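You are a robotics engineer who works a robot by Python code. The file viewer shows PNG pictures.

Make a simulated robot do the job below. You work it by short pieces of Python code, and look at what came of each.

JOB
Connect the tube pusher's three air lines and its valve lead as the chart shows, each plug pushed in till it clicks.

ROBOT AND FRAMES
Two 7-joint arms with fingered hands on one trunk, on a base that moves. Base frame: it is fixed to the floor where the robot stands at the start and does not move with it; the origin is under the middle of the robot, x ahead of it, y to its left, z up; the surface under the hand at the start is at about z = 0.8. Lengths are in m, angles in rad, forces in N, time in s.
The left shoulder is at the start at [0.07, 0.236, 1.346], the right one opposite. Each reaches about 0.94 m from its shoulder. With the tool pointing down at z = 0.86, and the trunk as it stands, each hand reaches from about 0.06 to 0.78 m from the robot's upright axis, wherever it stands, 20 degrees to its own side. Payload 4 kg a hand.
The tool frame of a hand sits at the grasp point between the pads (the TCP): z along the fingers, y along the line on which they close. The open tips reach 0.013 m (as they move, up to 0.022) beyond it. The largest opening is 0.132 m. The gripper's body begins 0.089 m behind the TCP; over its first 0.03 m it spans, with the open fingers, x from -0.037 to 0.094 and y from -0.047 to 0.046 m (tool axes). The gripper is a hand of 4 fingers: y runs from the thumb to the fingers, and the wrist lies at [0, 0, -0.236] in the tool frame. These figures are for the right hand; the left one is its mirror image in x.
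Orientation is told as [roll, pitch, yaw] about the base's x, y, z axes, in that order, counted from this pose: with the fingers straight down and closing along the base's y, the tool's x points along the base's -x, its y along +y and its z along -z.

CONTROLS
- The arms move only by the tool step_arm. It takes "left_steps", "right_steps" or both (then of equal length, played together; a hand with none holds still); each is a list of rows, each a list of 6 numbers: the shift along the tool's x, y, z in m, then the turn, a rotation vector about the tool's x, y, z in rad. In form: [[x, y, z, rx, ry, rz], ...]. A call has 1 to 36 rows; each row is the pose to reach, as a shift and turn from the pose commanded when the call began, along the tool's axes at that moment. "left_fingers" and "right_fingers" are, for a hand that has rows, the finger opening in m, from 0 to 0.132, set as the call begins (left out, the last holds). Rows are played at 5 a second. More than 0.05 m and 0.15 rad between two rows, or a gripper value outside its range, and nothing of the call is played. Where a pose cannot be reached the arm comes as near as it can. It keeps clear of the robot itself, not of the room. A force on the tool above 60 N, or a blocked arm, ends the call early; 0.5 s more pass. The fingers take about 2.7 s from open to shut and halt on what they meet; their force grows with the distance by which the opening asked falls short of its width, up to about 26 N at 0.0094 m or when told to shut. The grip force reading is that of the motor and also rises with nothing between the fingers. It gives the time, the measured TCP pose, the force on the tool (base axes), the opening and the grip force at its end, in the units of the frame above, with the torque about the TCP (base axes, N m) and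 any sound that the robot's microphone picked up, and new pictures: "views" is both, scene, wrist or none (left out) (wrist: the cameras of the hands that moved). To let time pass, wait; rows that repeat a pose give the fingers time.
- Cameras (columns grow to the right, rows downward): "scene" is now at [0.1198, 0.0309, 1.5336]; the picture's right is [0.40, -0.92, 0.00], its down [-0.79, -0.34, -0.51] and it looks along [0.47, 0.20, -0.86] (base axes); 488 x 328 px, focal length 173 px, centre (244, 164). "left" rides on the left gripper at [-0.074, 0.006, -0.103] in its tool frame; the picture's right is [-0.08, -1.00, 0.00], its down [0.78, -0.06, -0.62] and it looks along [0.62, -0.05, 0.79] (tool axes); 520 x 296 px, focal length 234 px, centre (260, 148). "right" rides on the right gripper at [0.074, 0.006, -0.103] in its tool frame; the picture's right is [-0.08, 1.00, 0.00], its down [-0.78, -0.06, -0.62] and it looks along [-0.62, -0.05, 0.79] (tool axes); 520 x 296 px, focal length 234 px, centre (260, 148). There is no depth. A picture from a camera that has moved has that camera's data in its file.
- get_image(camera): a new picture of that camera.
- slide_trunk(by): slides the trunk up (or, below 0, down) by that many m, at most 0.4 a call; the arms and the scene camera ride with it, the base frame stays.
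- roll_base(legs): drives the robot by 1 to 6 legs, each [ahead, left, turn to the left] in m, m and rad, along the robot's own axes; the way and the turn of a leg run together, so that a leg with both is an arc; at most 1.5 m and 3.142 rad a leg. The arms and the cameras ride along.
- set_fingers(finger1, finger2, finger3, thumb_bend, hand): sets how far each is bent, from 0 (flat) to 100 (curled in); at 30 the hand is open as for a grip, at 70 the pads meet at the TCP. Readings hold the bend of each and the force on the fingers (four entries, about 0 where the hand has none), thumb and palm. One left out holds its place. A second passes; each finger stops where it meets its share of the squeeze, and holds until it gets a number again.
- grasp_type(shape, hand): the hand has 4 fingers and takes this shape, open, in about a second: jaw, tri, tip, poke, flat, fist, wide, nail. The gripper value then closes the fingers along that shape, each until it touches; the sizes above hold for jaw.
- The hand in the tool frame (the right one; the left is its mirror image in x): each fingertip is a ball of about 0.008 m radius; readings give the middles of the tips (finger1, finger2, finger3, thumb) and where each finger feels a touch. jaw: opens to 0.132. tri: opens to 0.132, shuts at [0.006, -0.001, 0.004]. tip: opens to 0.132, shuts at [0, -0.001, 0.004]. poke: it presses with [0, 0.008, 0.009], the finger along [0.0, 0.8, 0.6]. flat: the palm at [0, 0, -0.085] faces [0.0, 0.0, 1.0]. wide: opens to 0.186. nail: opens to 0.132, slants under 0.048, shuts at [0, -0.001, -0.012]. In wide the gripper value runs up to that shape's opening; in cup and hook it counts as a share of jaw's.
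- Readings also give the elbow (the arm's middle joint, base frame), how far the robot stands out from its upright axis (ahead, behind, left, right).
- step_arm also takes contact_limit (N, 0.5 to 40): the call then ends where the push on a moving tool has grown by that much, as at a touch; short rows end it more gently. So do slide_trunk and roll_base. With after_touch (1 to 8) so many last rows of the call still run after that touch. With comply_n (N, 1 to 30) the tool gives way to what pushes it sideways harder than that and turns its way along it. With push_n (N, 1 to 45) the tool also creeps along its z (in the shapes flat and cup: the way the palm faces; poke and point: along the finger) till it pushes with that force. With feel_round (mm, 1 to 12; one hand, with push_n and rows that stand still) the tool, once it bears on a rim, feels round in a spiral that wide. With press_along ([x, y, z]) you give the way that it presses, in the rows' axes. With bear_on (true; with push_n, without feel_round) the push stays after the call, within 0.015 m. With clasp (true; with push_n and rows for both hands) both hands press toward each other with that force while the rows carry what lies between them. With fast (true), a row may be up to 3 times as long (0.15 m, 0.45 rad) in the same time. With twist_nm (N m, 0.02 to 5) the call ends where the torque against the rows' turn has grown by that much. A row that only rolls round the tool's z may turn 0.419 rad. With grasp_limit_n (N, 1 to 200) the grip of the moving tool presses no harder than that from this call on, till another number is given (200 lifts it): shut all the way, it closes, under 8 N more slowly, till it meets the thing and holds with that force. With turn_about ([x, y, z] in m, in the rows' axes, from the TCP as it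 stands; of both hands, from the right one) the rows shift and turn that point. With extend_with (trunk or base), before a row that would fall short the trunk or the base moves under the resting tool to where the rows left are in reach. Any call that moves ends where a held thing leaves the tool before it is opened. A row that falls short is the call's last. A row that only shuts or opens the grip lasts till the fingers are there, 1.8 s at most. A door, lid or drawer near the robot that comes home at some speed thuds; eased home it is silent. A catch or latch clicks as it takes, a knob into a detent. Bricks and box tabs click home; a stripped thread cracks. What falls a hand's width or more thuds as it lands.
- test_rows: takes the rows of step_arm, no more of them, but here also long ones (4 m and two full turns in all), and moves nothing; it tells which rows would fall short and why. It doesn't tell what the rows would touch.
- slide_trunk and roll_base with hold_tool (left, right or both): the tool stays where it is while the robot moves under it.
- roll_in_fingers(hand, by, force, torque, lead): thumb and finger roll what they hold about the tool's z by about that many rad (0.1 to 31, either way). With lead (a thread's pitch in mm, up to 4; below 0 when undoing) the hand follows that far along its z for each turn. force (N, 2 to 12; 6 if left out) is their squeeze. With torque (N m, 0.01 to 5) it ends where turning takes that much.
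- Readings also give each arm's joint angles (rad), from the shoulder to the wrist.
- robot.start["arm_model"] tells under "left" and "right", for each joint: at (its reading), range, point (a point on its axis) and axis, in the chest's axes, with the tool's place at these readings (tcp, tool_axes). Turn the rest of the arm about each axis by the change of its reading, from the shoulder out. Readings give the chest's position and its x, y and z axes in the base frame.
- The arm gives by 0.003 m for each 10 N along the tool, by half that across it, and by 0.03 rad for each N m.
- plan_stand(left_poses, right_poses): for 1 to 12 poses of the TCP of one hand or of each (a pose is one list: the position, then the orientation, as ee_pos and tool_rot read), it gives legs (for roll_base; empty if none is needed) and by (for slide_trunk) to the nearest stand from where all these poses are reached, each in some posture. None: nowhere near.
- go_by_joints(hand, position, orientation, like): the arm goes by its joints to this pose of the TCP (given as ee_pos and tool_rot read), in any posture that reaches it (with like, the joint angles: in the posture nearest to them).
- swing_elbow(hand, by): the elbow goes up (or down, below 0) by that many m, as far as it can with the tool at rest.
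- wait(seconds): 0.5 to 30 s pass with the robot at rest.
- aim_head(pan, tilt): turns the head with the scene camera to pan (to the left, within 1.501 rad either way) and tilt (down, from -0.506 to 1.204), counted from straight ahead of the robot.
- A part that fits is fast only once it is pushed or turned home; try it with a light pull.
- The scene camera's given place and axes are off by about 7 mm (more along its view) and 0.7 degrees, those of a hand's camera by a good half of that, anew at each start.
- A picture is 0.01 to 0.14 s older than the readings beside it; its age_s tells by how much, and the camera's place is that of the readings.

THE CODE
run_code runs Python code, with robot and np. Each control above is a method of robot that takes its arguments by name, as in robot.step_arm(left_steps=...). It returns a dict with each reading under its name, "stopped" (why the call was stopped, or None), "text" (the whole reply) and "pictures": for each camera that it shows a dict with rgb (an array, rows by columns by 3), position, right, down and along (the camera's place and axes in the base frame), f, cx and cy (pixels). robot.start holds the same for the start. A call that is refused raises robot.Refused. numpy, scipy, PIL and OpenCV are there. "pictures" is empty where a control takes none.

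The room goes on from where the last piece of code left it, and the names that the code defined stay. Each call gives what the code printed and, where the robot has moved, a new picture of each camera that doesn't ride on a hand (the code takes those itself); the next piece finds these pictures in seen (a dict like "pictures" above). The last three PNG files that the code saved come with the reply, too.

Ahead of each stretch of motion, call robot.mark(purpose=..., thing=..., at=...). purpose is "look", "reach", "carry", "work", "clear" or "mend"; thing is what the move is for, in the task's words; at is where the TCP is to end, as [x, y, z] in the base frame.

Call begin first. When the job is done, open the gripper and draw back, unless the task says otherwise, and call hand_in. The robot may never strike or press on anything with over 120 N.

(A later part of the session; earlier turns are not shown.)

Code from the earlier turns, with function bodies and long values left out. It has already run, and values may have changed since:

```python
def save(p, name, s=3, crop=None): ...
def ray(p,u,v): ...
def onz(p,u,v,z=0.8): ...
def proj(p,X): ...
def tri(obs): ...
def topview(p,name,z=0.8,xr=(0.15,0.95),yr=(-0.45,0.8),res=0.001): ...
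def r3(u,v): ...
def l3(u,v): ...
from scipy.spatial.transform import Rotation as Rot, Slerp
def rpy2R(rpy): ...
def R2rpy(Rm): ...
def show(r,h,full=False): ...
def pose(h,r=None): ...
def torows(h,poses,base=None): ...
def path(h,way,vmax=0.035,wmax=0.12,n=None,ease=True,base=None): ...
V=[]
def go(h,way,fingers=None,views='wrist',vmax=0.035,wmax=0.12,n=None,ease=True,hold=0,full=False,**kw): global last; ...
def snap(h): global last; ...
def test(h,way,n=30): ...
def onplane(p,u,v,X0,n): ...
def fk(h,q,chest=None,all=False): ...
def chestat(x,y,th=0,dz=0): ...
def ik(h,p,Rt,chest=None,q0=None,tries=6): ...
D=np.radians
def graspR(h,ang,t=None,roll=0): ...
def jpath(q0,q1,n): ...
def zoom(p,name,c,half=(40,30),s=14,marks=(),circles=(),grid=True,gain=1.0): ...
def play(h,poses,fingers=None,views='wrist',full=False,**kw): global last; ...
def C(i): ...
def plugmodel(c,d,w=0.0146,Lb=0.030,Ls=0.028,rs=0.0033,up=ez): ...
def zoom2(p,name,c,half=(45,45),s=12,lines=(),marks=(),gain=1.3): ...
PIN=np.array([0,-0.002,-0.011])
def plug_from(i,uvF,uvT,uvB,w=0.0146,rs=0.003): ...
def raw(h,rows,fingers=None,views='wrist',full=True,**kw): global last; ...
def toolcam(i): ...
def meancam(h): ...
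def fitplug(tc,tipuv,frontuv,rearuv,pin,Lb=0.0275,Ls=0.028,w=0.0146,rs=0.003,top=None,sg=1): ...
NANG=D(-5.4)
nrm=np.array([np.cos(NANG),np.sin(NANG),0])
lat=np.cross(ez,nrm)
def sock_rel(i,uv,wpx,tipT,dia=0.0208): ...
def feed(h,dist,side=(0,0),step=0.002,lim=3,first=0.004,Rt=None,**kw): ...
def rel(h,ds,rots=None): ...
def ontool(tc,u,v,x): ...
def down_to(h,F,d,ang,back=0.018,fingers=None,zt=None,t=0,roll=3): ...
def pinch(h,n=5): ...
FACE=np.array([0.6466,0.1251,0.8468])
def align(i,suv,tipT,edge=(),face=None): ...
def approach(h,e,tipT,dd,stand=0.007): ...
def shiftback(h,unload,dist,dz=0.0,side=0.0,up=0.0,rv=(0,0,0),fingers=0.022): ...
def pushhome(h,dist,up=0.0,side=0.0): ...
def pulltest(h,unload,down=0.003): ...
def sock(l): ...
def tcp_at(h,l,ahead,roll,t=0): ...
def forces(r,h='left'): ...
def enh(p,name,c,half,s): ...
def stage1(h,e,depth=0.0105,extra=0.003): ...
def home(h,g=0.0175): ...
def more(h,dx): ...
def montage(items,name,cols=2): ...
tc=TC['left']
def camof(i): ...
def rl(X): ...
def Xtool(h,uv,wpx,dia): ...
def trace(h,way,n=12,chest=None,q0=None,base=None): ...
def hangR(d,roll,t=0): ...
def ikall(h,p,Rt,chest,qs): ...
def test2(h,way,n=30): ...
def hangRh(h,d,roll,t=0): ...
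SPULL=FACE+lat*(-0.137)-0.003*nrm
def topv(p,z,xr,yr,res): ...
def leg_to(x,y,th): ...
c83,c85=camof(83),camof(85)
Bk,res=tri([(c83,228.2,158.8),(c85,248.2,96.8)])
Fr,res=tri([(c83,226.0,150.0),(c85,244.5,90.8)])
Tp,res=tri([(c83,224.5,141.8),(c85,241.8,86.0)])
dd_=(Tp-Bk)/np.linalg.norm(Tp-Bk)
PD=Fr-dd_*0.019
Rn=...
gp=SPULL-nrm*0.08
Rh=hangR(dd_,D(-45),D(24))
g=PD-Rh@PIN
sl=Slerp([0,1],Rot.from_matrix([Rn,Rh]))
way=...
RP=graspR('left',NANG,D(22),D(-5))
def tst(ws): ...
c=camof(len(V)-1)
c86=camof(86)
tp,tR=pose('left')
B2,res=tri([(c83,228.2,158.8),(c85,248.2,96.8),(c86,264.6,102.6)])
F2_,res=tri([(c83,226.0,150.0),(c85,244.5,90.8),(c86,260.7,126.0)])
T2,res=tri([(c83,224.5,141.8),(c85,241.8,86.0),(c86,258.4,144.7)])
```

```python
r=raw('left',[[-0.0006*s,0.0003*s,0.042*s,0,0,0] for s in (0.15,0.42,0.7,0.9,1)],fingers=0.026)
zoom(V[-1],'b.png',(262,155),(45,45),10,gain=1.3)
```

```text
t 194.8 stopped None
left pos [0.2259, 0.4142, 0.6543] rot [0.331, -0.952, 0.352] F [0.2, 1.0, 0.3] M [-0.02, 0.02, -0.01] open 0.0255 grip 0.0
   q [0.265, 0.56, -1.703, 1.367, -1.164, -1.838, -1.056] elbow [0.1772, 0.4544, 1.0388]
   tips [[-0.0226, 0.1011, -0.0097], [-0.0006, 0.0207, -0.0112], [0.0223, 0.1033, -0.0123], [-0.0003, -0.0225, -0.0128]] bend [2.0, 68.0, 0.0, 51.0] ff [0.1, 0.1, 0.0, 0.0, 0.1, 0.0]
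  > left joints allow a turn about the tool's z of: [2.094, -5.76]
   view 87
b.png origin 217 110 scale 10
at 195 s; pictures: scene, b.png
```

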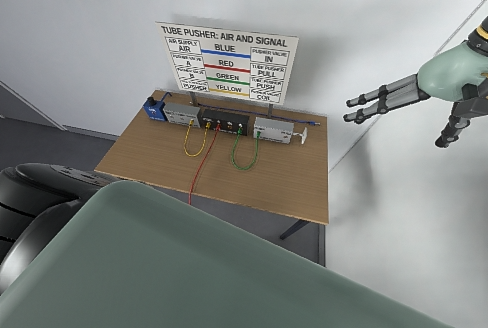

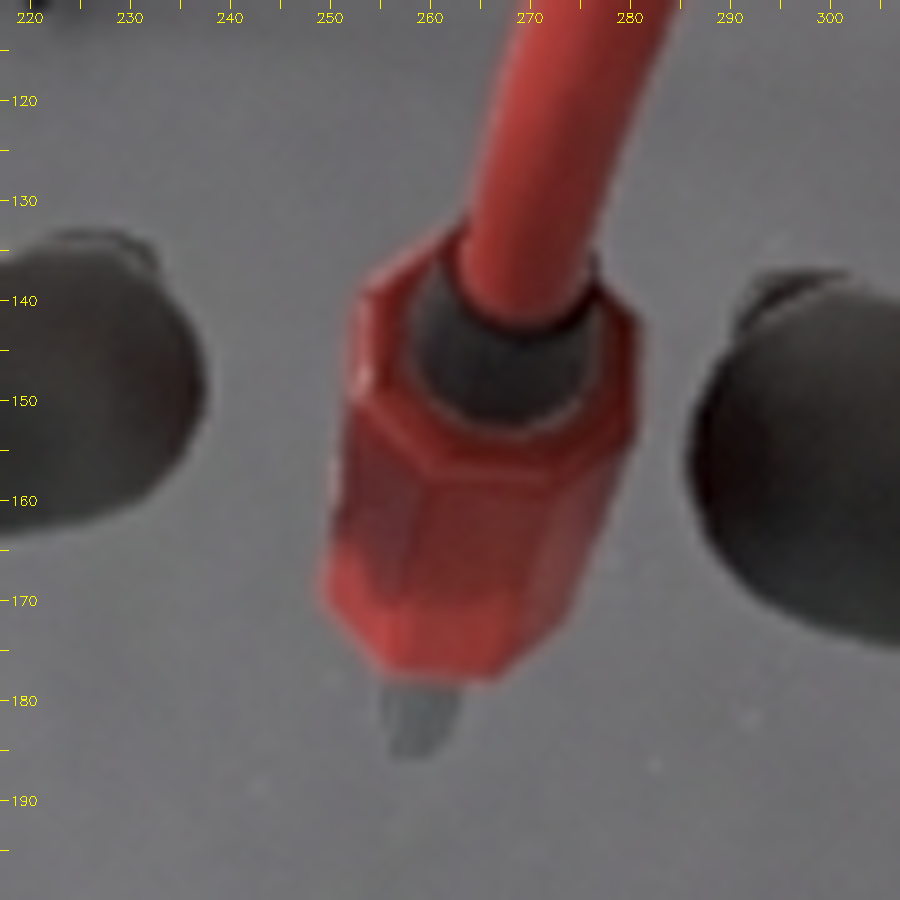

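```python
print(Xtool('left',(266.7,144.8),29.3,0.0147)); tp,tR=pose('left'); X,res=tri([(c86,264.6,102.6),(camof(87),266.7,144.8)]); print(tR.T@(X-tp),res)
r=raw('left',[[0.001,-0.0003,0.0006,0,0,0]]+[[0.0017,-0.0005,0.001,0,0,0]]*4,fingers=0.0,grasp_limit_n=6)
zoom(V[-1],'b.png',(262,155),(45,45),10,gain=1.3)
```

```text
[-0.0059 -0.0018 -0.014 ]
[-0.0058 -0.0018 -0.0139] [array([ 0.1, -0. ]), array([-0.1,  0. ])]
t 196.2 stopped None
left pos [0.2258, 0.4131, 0.6521] rot [0.333, -0.953, 0.351] F [0.7, -0.3, -0.5] M [-0.01, -0.01, -0.02] open 0.0117 grip 5.9
   q [0.269, 0.552, -1.71, 1.356, -1.162, -1.831, -1.052] elbow [0.1779, 0.4501, 1.0358]
   tips [[-0.0233, 0.0959, -0.0057], [0.0003, 0.0121, -0.0117], [0.0233, 0.0954, -0.006], [-0.0002, -0.0174, -0.0131]] bend [8.0, 73.0, 9.0, 55.0] ff [0.0, 4.0, 0.0, 0.1, 4.1, 0.1]
  > left_touch: [-, [-0.0004, 0.0065, -0.0124], -, [0.0, -0.0088, -0.0133]]
  > left joints allow a turn about the tool's z of: [2.094, -5.76]
   view 88
b.png origin 217 110 scale 10
at 196 s; pictures: scene, b.png
```

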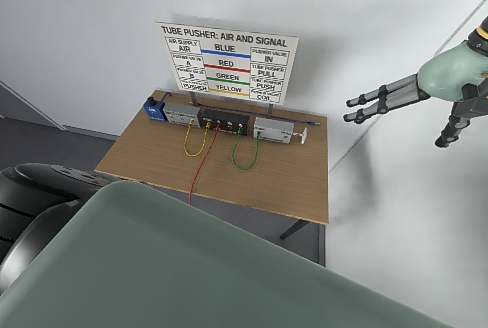

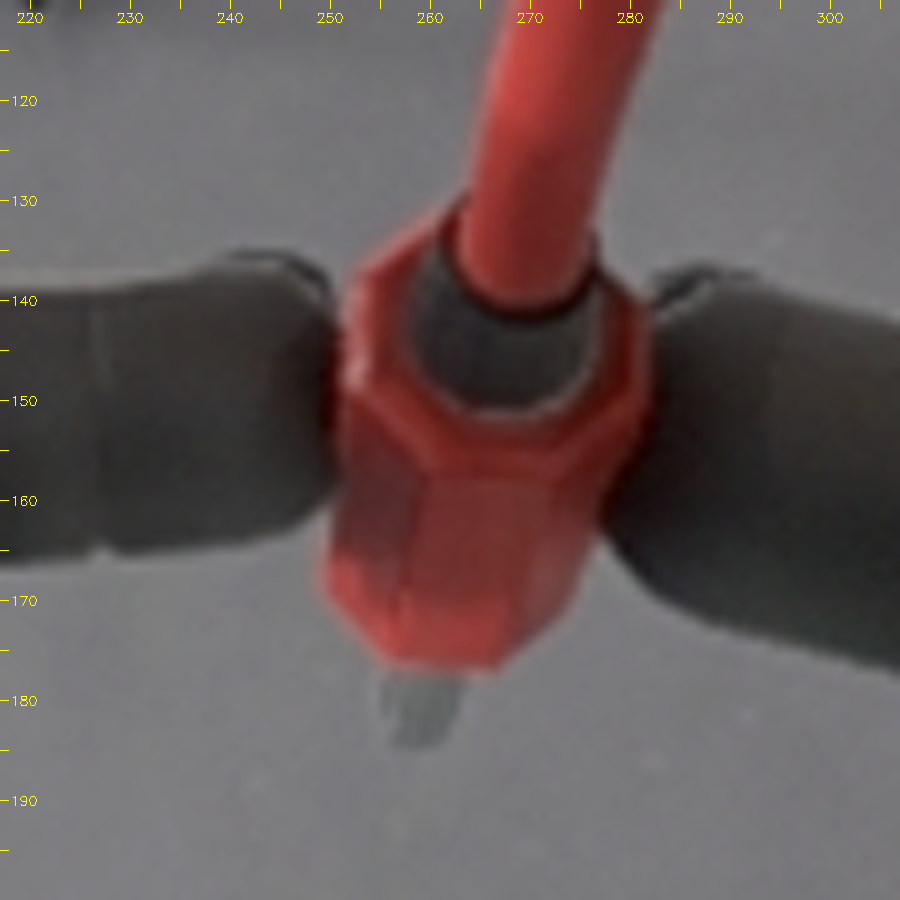

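```python
tipA=np.array([0.043,-0.001,0.007]); RP=graspR('left',NANG,D(24),D(-5))
SPULL[2]=0.848
gp=SPULL-nrm*0.030-RP@tipA
Rn=pose('left')[1]; R2=graspR('left',D(-112),D(10),D(0)); s2=Slerp([0,1],Rot.from_matrix([Rn,R2]))
back=[(np.array([0.183,0.385,0.75]),s2(0.5).as_matrix()),(np.array([0.205,0.32,0.865]),R2),(np.array([0.30,0.15,0.925]),graspR('left',D(-68),D(20),D(-5))),(np.array([0.47,0.02,0.925]),graspR('left',D(-22),D(24),D(-5))),(gp,RP)]
print(gp,test2('left',back,n=36),len(path('left',back,0.028,0.10)))
for p,R_ in path('left',back,n=12,ease=False): print(p.round(3),'chord %.3f'%np.linalg.norm(p-[0.625,0.338,0.848]),'tip',(p+R_@tipA).round(3))
```

```text
[ 0.5587 -0.0062  0.837 ] every row is in reach 36
[0.199 0.405 0.692] chord 0.459 tip [0.177 0.389 0.657]
[0.184 0.391 0.734] chord 0.458 tip [0.161 0.365 0.707]
[0.185 0.372 0.782] chord 0.446 tip [0.163 0.339 0.765]
[0.195 0.345 0.836] chord 0.430 tip [0.176 0.306 0.829]
[0.21  0.308 0.873] chord 0.417 tip [0.198 0.266 0.875]
[0.237 0.249 0.902] chord 0.401 tip [0.237 0.206 0.906]
[0.276 0.182 0.922] chord 0.389 tip [0.288 0.141 0.928]
[0.321 0.127 0.925] chord 0.378 tip [0.343 0.09  0.933]
[0.379 0.075 0.925] chord 0.368 tip [0.411 0.046 0.935]
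[0.443 0.033 0.925] chord 0.364 tip [0.481 0.014 0.936]
[0.502 0.008 0.909] chord 0.358 tip [ 0.543 -0.002  0.92 ]
[ 0.559 -0.006  0.837] chord 0.351 tip [ 0.601 -0.008  0.848]
at 196 s; pictures: scene
```

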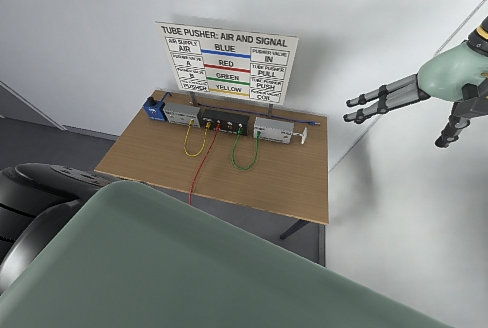

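```python
robot.mark(purpose='carry',thing='red air line, free plug, to tube pusher PULL',at=[float(x) for x in gp])
r=go('left',back,fingers=0.0,grasp_limit_n=15,vmax=0.028,wmax=0.10,full=True)
save(V[-1],'a.png'); zoom(V[-1],'b.png',(262,170),(45,45),10,gain=1.3)
```

```text
t 203.9 stopped None
left pos [0.5573, -0.0087, 0.8381] rot [0.095, 0.423, 3.081] F [0.7, 0.7, 0.4] M [-0.02, 0.02, 0.0] open 0.0092 grip 14.8
   q [1.11, 0.304, -1.511, 1.299, -1.016, -0.726, 0.942] elbow [0.3735, 0.3097, 1.1876]
   tips [[-0.023, 0.0854, 0.0007], [0.0, 0.0106, -0.0108], [0.0234, 0.078, 0.0036], [-0.0004, -0.0172, -0.0128]] bend [19.0, 73.0, 26.0, 56.0] ff [0.1, 13.0, 0.0, 0.1, 13.3, 0.0]
  > left_touch: [-, [0.0001, 0.006, -0.0108], -, [0.0001, -0.0093, -0.013]]
  > left joints allow a turn about the tool's z of: [4.712, -4.538]
   rows 36 miss [-0.0014 -0.0025  0.0011]
   view 89
b.png origin 217 125 scale 10
at 204 s; pictures: scene, a.png, b.png
```

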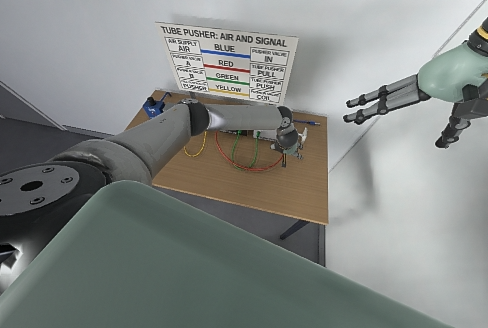

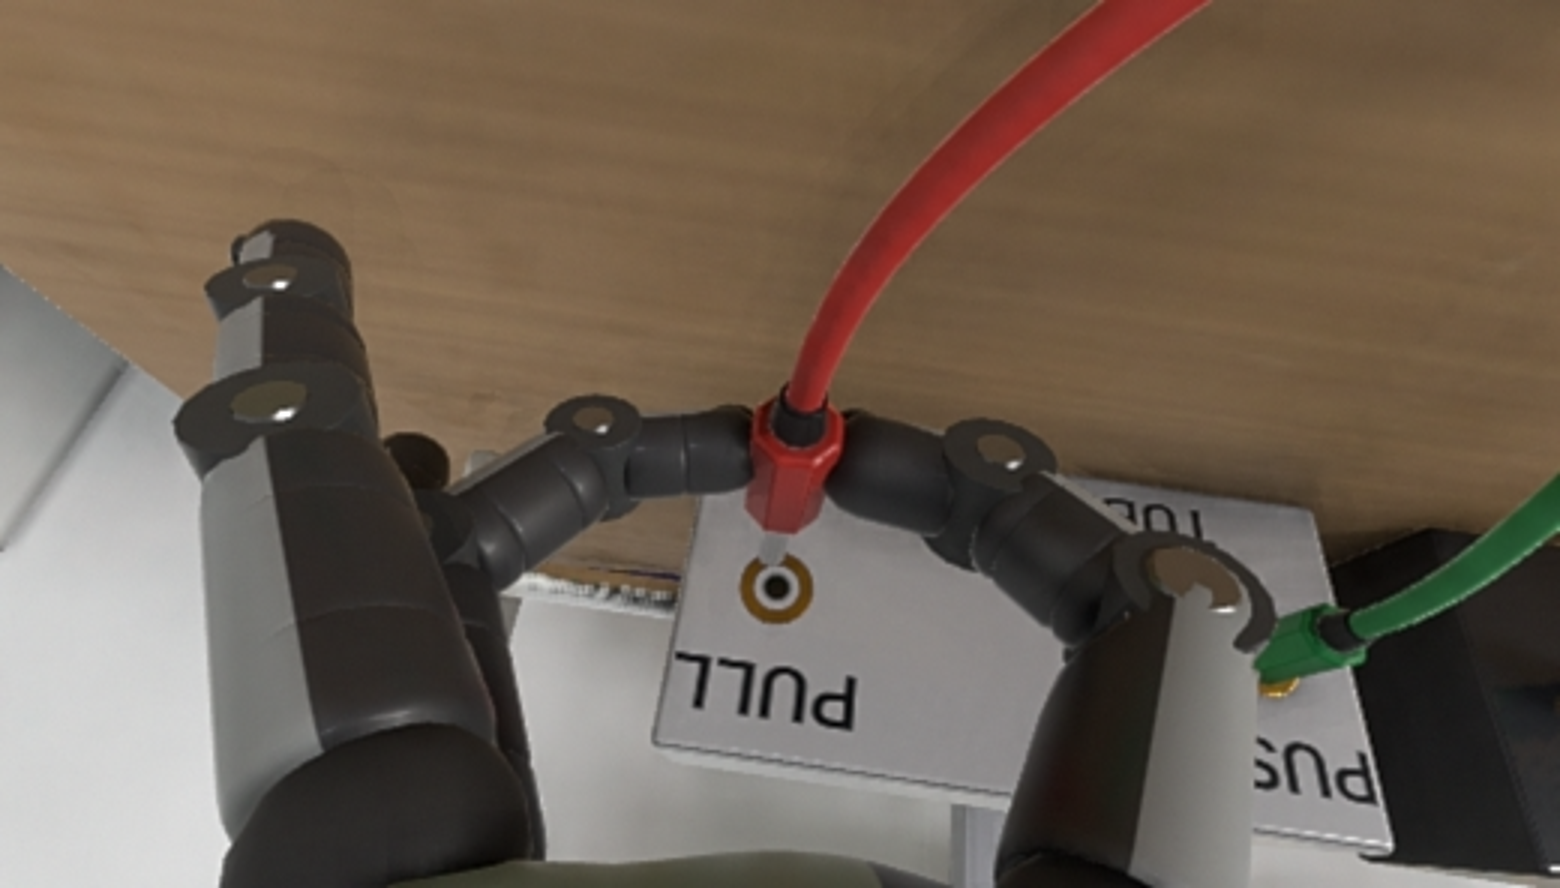

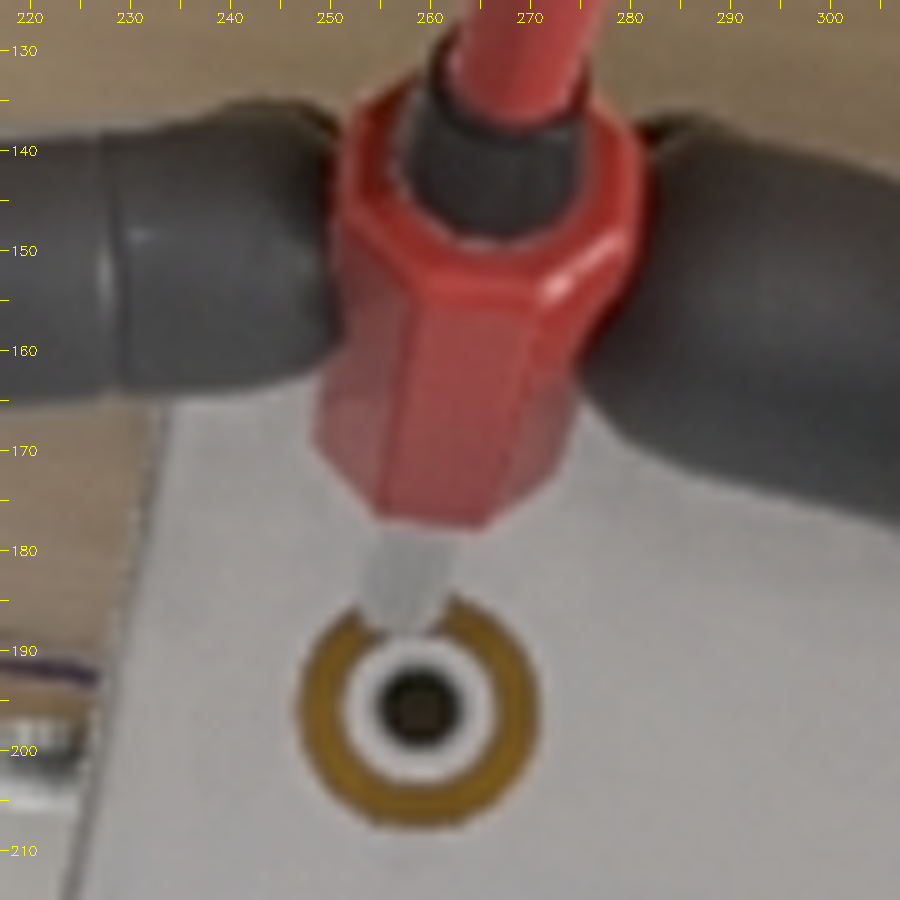

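```python
cc,dd,tipT=fitplug(tc,(257.3,188.5),(259.8,177.5),(264.6,155.3),(0,-0.0015,-0.012),top=0.0073,Lb=0.0265)
print('rear by width',Xtool('left',(266,142.3),30.8,0.0147))
X,e=sock_rel(89,(258.9,195.8),24.6,tipT,0.0208); print(rl(X))
align(89,(258.9,195.8),tipT,edge=[(365,160),(436,170.5)],face=FACE-0.002*nrm)
tp,tR=pose('left'); db=tR@dd; print('plug dir: yaw',np.degrees(np.arctan2(db@lat,db@nrm)),'pitch',np.degrees(np.arcsin(db[2])))
c=camof(89)
for uv in [(218.3,247.5),(463,286),(436.5,170.5)]: print(rl(onplane(c,*uv,FACE-0.001*nrm,nrm)))
print('plate',rl(onz(c,156,158,0.805)))
zoom(V[89],'a.png',(165,160),(45,30),12,gain=1.3)
```

```text
front [ 0.0166 -0.0005 -0.0056] pitch up -20.9 yaw 0.2 tip [ 0.0427 -0.0004  0.0044] res [-0.3 -0.2  0.6  0.4 -0.3 -0.2  0.5  0.1]
rear by width [-0.0102 -0.001  -0.0178]
socket [ 0.6371 -0.0118  0.848 ] from tip: ahead 0.0389 left 0.0031 up -0.0035
[ 0.0034 -0.1372  0.848 ]
edge offs [0.0052 0.0068]
plane [ 0.6317 -0.0115  0.8496] ahead,left,up [ 0.0335  0.0029 -0.002 ]
height [ 0.6413 -0.0121  0.8468] ahead,left,up [ 0.0431  0.0032 -0.0048]
edge [ 0.6397 -0.012   0.8473] ahead,left,up [ 0.0416  0.0031 -0.0043]
plug dir: yaw -0.229356984166889 pitch 3.405871926930744
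[-0.001  -0.1625  0.8922]
[-0.001   0.0197  0.8958]
[-0.001   0.0219  0.8033]
plate [ 0.057  -0.2568  0.805 ]
a.png origin 120 130 scale 12
at 204 s; pictures: a.png
```

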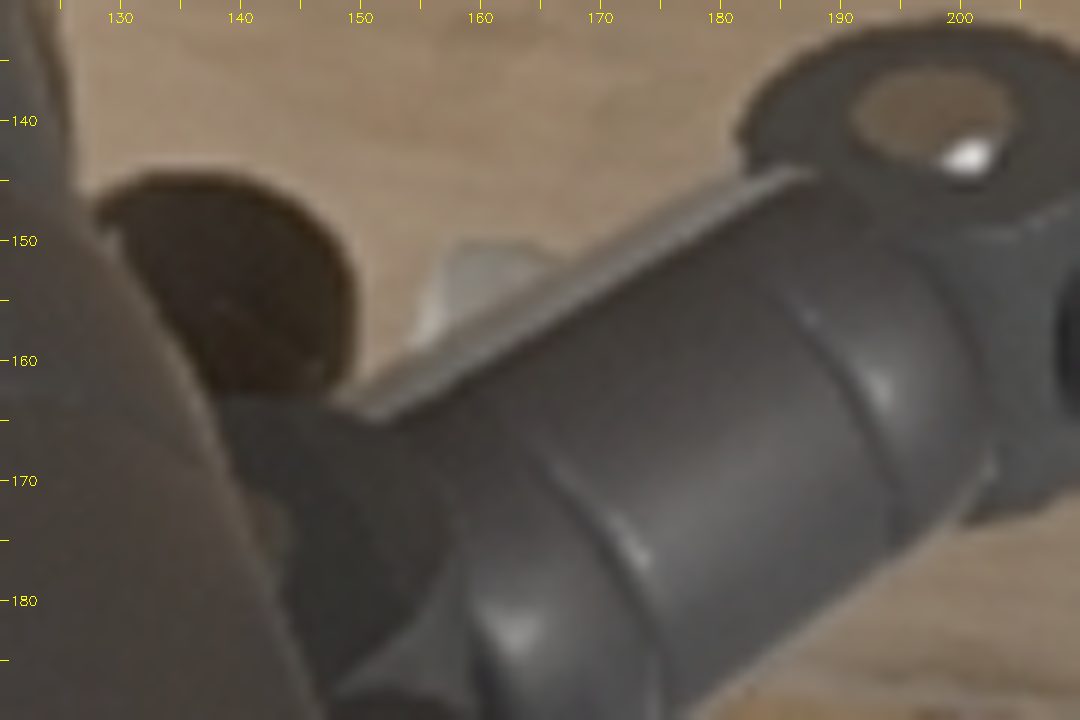

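```python
robot.mark(purpose='work',thing='red plug into tube pusher PULL',at=[0.61,-0.01,0.84])
r=approach('left',[0.039,0.0029,-0.0038],tipT,dd,stand=0.008)
zoom(V[-1],'b.png',(262,170),(40,40),11,gain=1.3); save(V[-1],'a.png')
```

```text
t 205.7 stopped None
left pos [0.5871, -0.0085, 0.8381] rot [0.091, 0.366, 3.087] F [-0.6, 1.0, -0.2] M [-0.02, -0.01, -0.02] open 0.0092 grip 14.8
   q [1.136, 0.255, -1.485, 1.124, -1.023, -0.607, 0.85] elbow [0.3737, 0.2944, 1.1953]
   tips [[-0.023, 0.0854, 0.0007], [0.0, 0.0106, -0.0108], [0.0234, 0.078, 0.0036], [-0.0004, -0.0172, -0.0128]] bend [19.0, 73.0, 26.0, 56.0] ff [0.0, 13.3, 0.0, 0.1, 13.2, 0.1]
  > left_touch: [-, [0.0, 0.0063, -0.0115], -, [-0.0004, -0.0096, -0.0137]]
  > left joints allow a turn about the tool's z of: [4.538, -4.538]
   rows 6 miss [-0.0006  0.0003  0.0014]
   view 90
b.png origin 222 130 scale 11
at 206 s; pictures: scene, b.png, a.png
```

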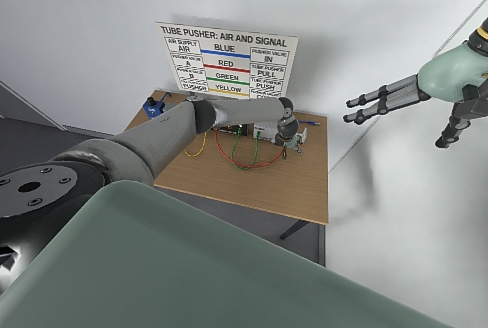

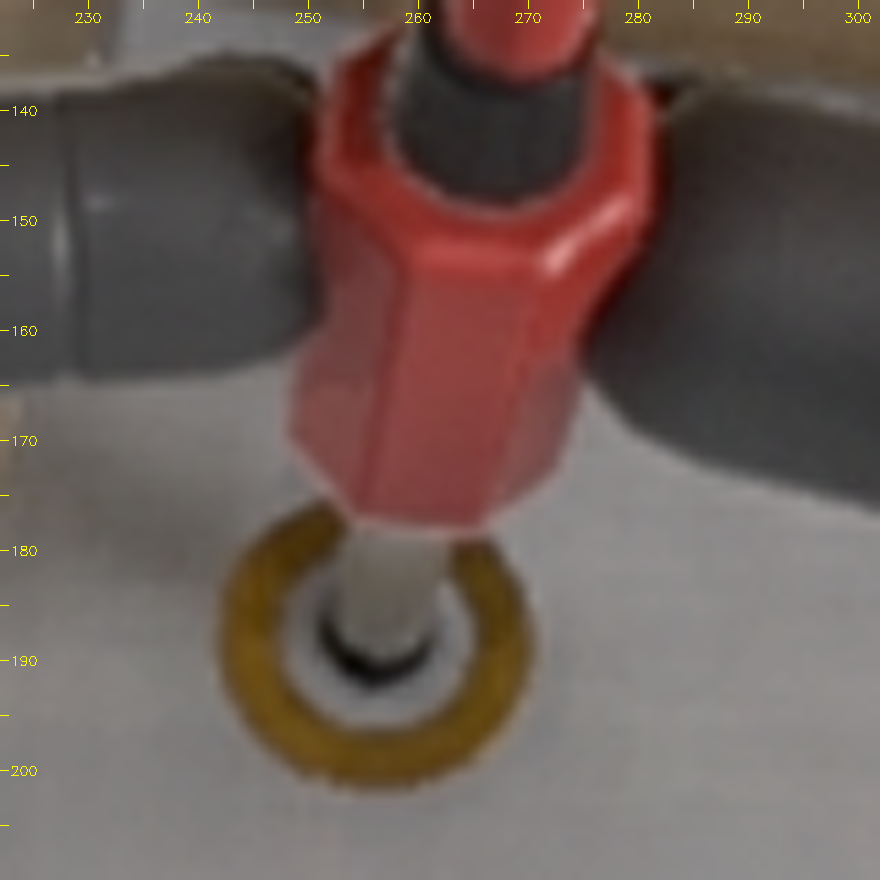

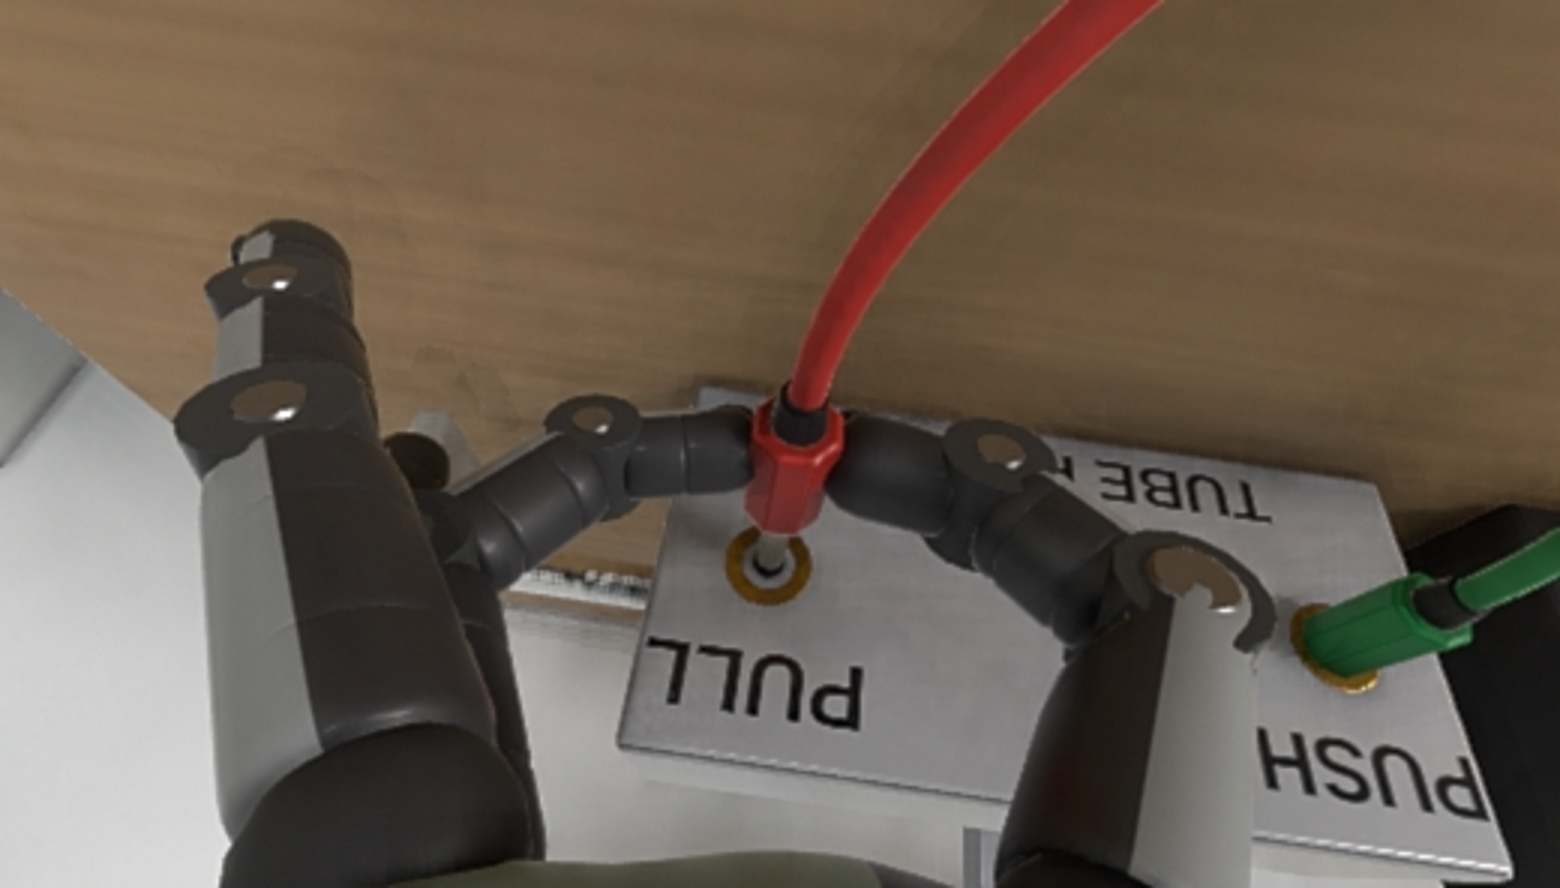

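```python
X,e=sock_rel(90,(256.3,188.0),28.6,tipT,0.0208); print(rl(X))
o=align(90,(256.3,188.0),tipT,edge=[(234,129),(458,161)],face=FACE+0.003*nrm)
X2,res=tri([(camof(89),258.9,195.8),(camof(90),256.3,188.0)]); print(rl(X2),res)
X3,res=tri([(camof(89),160,150.3),(camof(90),143,137.5)]); print('plate',rl(X3),res)
X4,res=tri([(camof(89),436.5,170.5),(camof(90),458.5,161.3)]); print('foot',rl(X4),res)
print(proj(tc,tipT))
```

```text
socket [ 0.6378 -0.0119  0.8483] from tip: ahead 0.0093 left -0.0002 up -0.0009
[ 0.0041 -0.1372  0.8483]
edge offs [0.0044 0.0056]
plane [ 0.6367 -0.0118  0.8488] ahead,left,up [ 0.0082 -0.0002 -0.0004]
height [ 0.6417 -0.0122  0.8468] ahead,left,up [ 0.0133 -0.0001 -0.0024]
edge [ 0.6387 -0.012   0.848 ] ahead,left,up [ 0.0102 -0.0002 -0.0012]
[ 0.0095 -0.1371  0.8463] [array([-0.,  0.]), array([0., 0.])]
plate [ 0.0112 -0.2346  0.8153] [array([-0.2,  0.1]), array([ 0.2, -0.1])]
foot [-0.002   0.0215  0.8043] [array([0.6, 0.5]), array([-0.7, -0.5])]
[257.3322 184.3328]
at 206 s; pictures: none, as the robot has not moved
```

```python
r=stage1('left',[0.0095,-0.0003,-0.0015])
zoom(V[-1],'b.png',(262,165),(40,40),11,gain=1.3)
```

```text
t 208.2 stopped stopped in row 9 (left hand): the force on the tool changed by as much as was asked; the commanded pose now lies on the row's line, as far along as the tool got
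left pos [0.6014, -0.0099, 0.8359] rot [0.091, 0.366, 3.087] F [-3.6, 1.4, 2.0] M [0.03, -0.02, 0.01] open 0.0098 grip 14.7
   q [1.145, 0.229, -1.484, 1.047, -1.002, -0.579, 0.803] elbow [0.3763, 0.2824, 1.2003]
   tips [[-0.023, 0.0854, 0.0007], [0.0004, 0.0117, -0.0117], [0.0234, 0.078, 0.0036], [-0.0004, -0.0172, -0.0128]] bend [19.0, 73.0, 26.0, 56.0] ff [0.0, 14.8, 0.0, 0.1, 15.3, 0.0]
  > left_touch: [-, [0.0004, 0.0061, -0.0117], -, [0.001, -0.009, -0.0131]]
  > left joints allow a turn about the tool's z of: [4.538, -4.538]
  > stopped in row 9 (left hand): the force on the tool changed by as much as was asked; the commanded pose now lies on the row's line, as far along as the tool got
   view 91
F ahead -3.7 left 1.1 up 2.0 heard None
went 0.014368287732470054 of which in 0.004868287732470054
b.png origin 222 125 scale 11
at 208 s; pictures: scene, b.png
```

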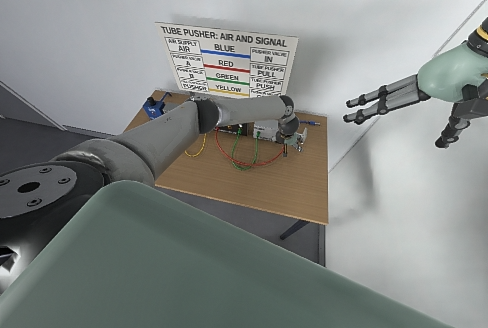

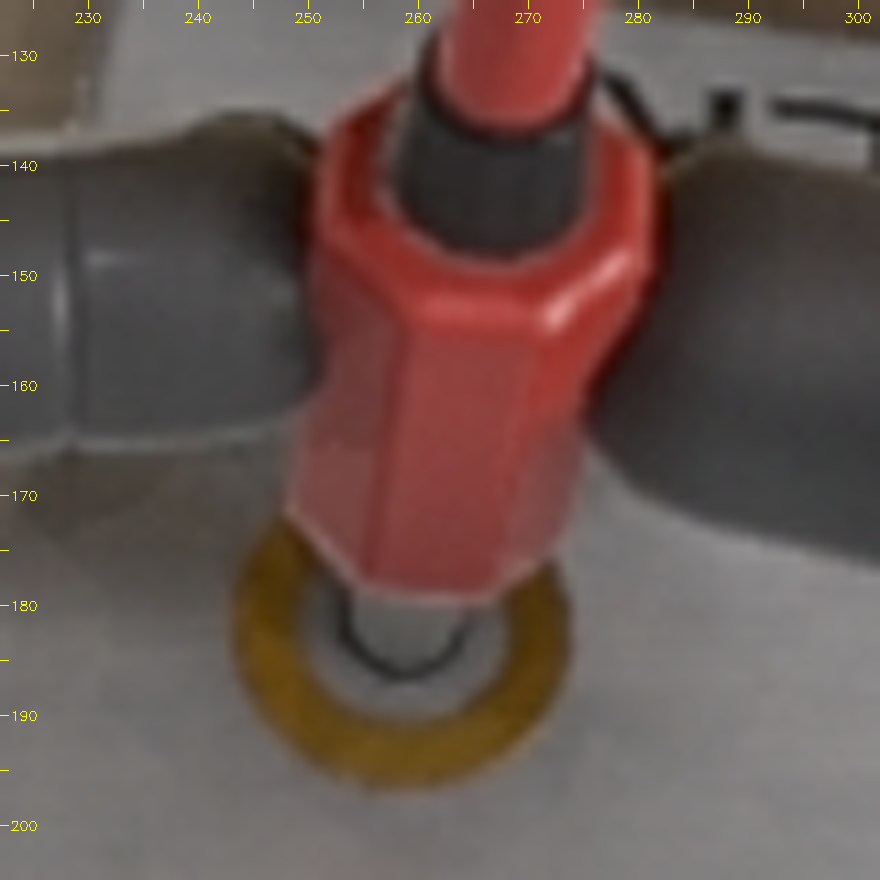

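```python
r=raw('left',rel('left',[(0.0,0.0004,0.001),(0.002,0.0006,0.0016),(0.006,0.0006,0.002),(0.010,0.0006,0.0023),(0.014,0.0006,0.0026)]),fingers=0.0,grasp_limit_n=26); forces(r)
zoom(V[-1],'b.png',(262,165),(40,40),11,gain=1.3); save(V[-1],'a.png')
```

```text
t 209.6 stopped None
left pos [0.6095, -0.0111, 0.8377] rot [0.093, 0.362, 3.083] F [-13.8, 3.0, 2.6] M [-0.06, -0.15, 0.07] open 0.0097 grip 25.5
   q [1.154, 0.208, -1.484, 0.984, -0.99, -0.55, 0.764] elbow [0.3748, 0.2759, 1.1974]
   tips [[-0.0226, 0.0788, 0.0036], [0.0004, 0.0117, -0.0117], [0.0234, 0.078, 0.0036], [-0.0004, -0.0154, -0.0136]] bend [25.0, 74.0, 27.0, 90.0] ff [0.0, 24.6, 0.6, 0.1, 25.7, 0.1]
  > left_touch: [-, [0.0007, 0.006, -0.0117], [0.0218, 0.0844, 0.0074], [0.0001, -0.0087, -0.0131]]
  > left joints allow a turn about the tool's z of: [4.538, -4.538]
   view 92
F ahead -14.0 left 1.7 up 2.6 heard None
b.png origin 222 125 scale 11
at 210 s; pictures: scene, b.png, a.png
```

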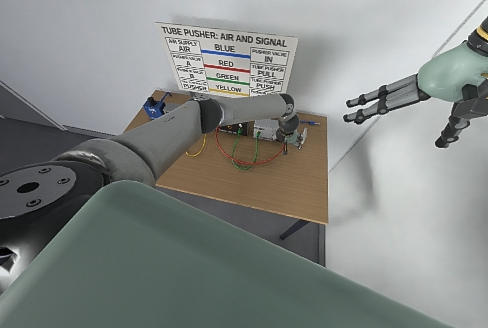

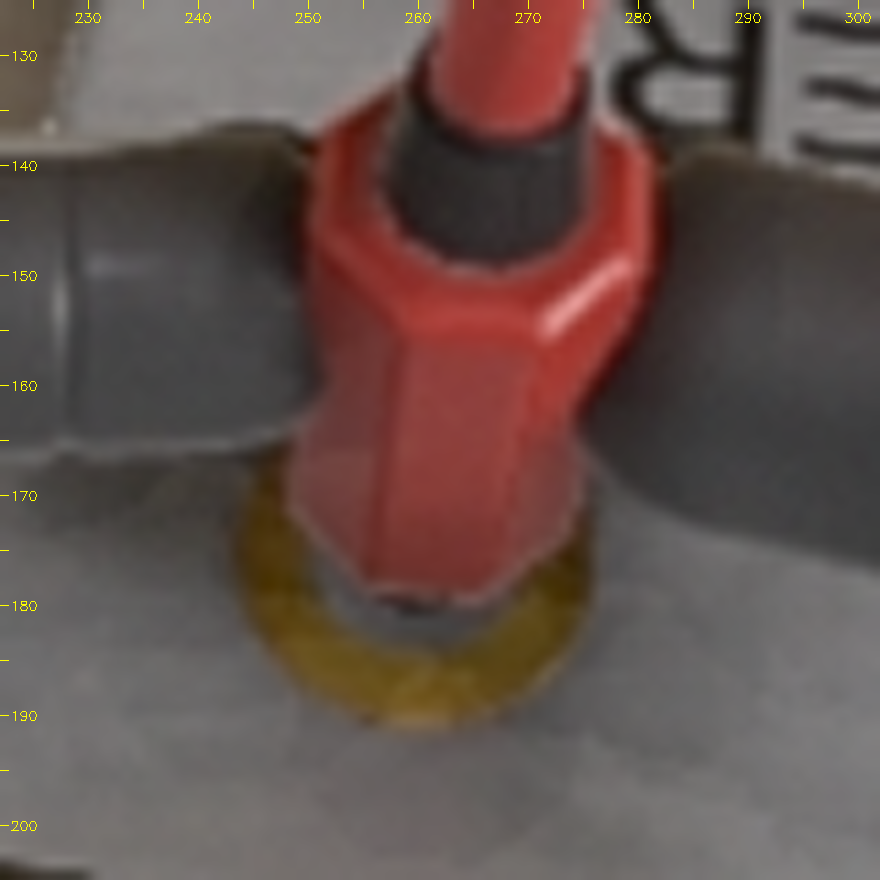

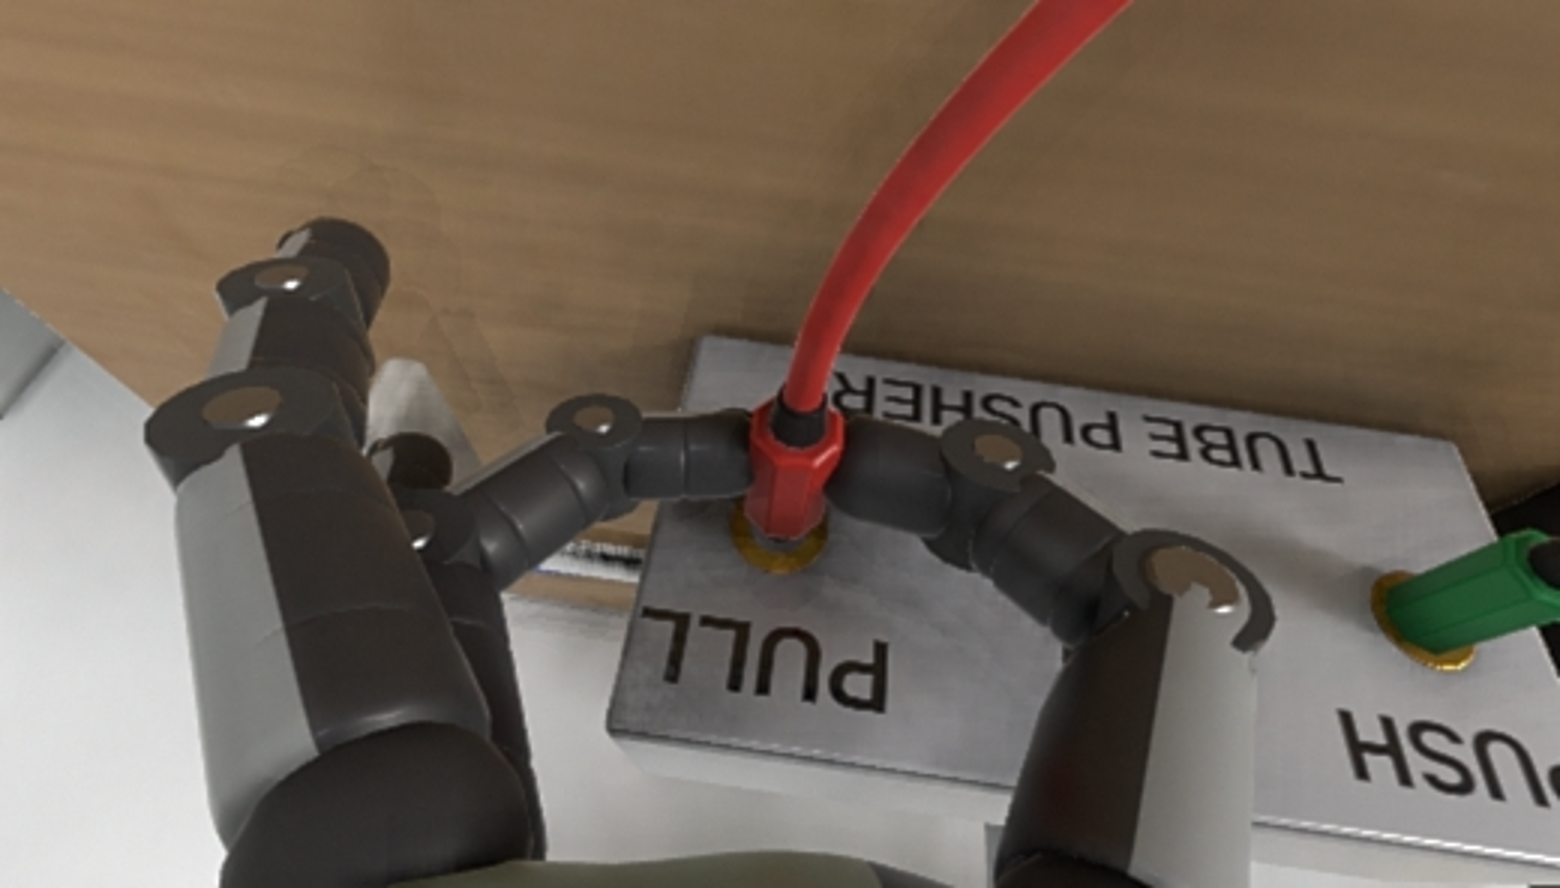

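```python
last=robot.set_fingers(finger3=42,hand='left'); show(last,'left',True); forces(last)
F=np.array(last['left_wrist_force'])
if last['left_finger forces'][1]>15 and last['left_finger forces'][2]<1:
    r=raw('left',rel('left',[(0.001,0.0005,0.0008),(0.004,0.0008,0.0013),(0.008,0.0009,0.0017),(0.012,0.001,0.002)])); forces(r)
    zoom(V[-1],'b.png',(262,165),(40,40),11,gain=1.3); save(V[-1],'a.png')
```

```text
t 210.4 stopped None
left pos [0.6095, -0.0099, 0.8362] rot [0.093, 0.364, 3.083] F [-13.5, 3.8, 3.2] M [-0.05, -0.12, 0.01] open 0.0815 grip 21.0
   q [1.154, 0.209, -1.485, 0.986, -0.988, -0.55, 0.764] elbow [0.3765, 0.2718, 1.1981]
   tips [[-0.0221, 0.0781, 0.0036], [0.0002, 0.0127, -0.0121], [0.0228, 0.0651, 0.0054], [0.0001, -0.014, -0.0143]] bend [26.0, 73.0, 35.0, 90.0] ff [0.1, 19.4, 0.0, 0.0, 22.3, 0.0]
  > left_touch: [-, [0.0002, 0.0079, -0.0115], -, [0.0, -0.0071, -0.0141]]
F ahead -13.8 left 2.5 up 3.2 heard None
t 211.6 stopped None
left pos [0.6219, -0.011, 0.8378] rot [0.088, 0.357, 3.083] F [-18.5, 4.3, -1.1] M [-0.06, -0.24, -0.02] open 0.0811 grip 19.5
   q [1.164, 0.18, -1.482, 0.911, -0.986, -0.518, 0.728] elbow [0.3774, 0.2643, 1.202]
   tips [[-0.0221, 0.0781, 0.0036], [-0.0002, 0.0128, -0.0109], [0.0231, 0.0627, 0.0055], [0.0001, -0.0123, -0.0143]] bend [26.0, 73.0, 37.0, 90.0] ff [0.0, 18.2, 0.1, 0.0, 21.6, 0.0]
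  > left_touch: [-, [-0.0004, 0.008, -0.0117], -, [0.0006, -0.0069, -0.0125]]
  > left joints allow a turn about the tool's z of: [4.538, -4.538]
  > heard: snap
   view 93
F ahead -18.8 left 2.5 up -1.1 heard snap
b.png origin 222 125 scale 11
at 212 s; pictures: scene, b.png, a.png
```

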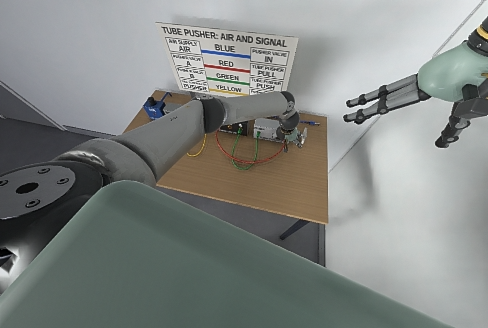

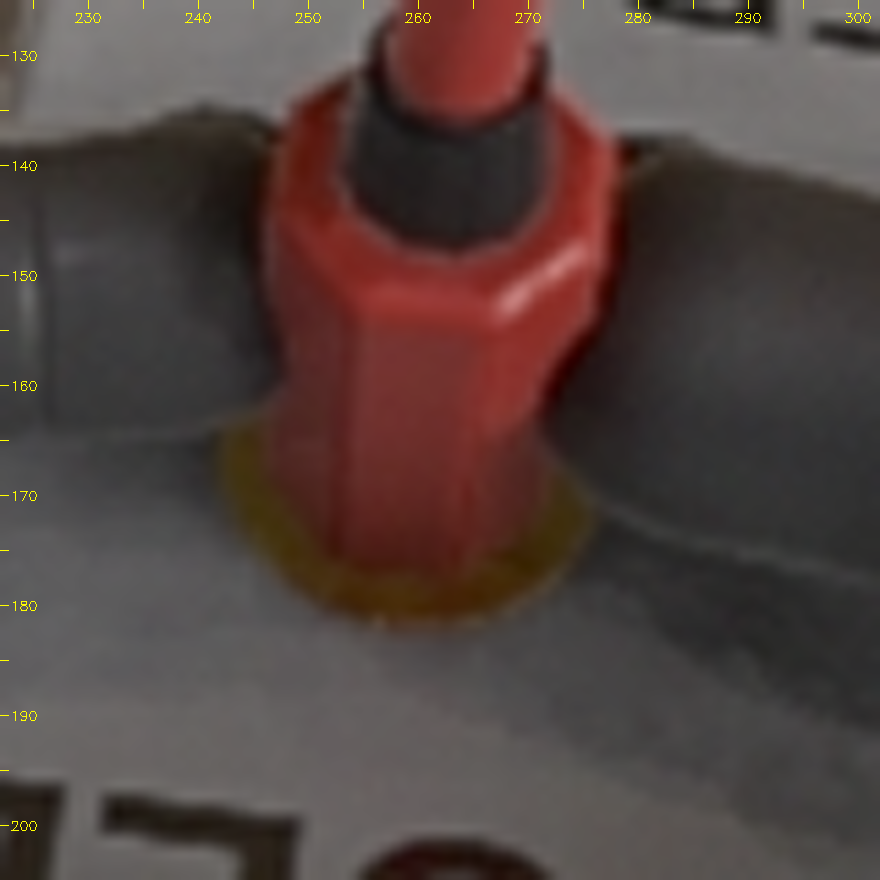

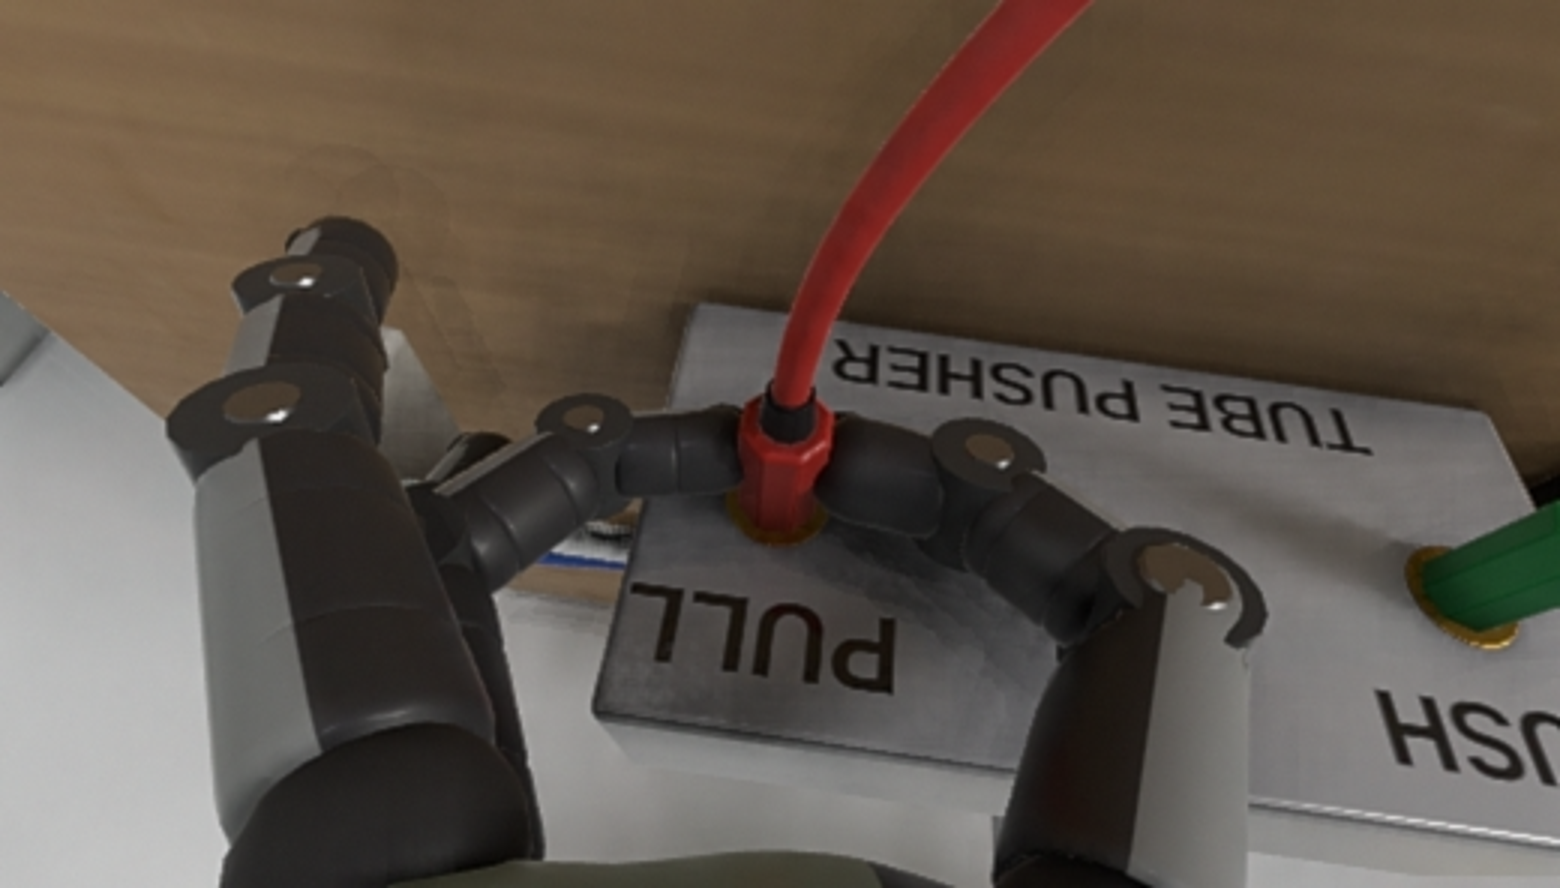

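```python
r=pulltest('left',0.0085,down=0.002); forces(r)
zoom(V[-1],'b.png',(262,165),(40,40),11,gain=1.3)
```

```text
t 212.6 stopped None
left pos [0.619, -0.0099, 0.8373] rot [0.091, 0.362, 3.09] F [4.5, 0.2, 1.2] M [0.01, 0.05, -0.03] open 0.0809 grip 18.6
   q [1.157, 0.201, -1.475, 0.96, -0.991, -0.546, 0.754] elbow [0.3762, 0.2743, 1.2031]
   tips [[-0.0221, 0.0781, 0.0036], [-0.0002, 0.0128, -0.0109], [0.0231, 0.0627, 0.0055], [0.0001, -0.0123, -0.0143]] bend [26.0, 72.0, 37.0, 90.0] ff [0.0, 18.4, 0.1, 0.0, 18.6, 0.0]
  > left_touch: [-, [-0.0007, 0.008, -0.0114], -, [-0.0003, -0.0072, -0.0131]]
  > left joints allow a turn about the tool's z of: [4.538, -4.538]
   view 94
pull 4.461207178050158 heard None
F ahead 4.5 left 0.6 up 1.2 heard None
b.png origin 222 125 scale 11
at 213 s; pictures: scene, b.png
```

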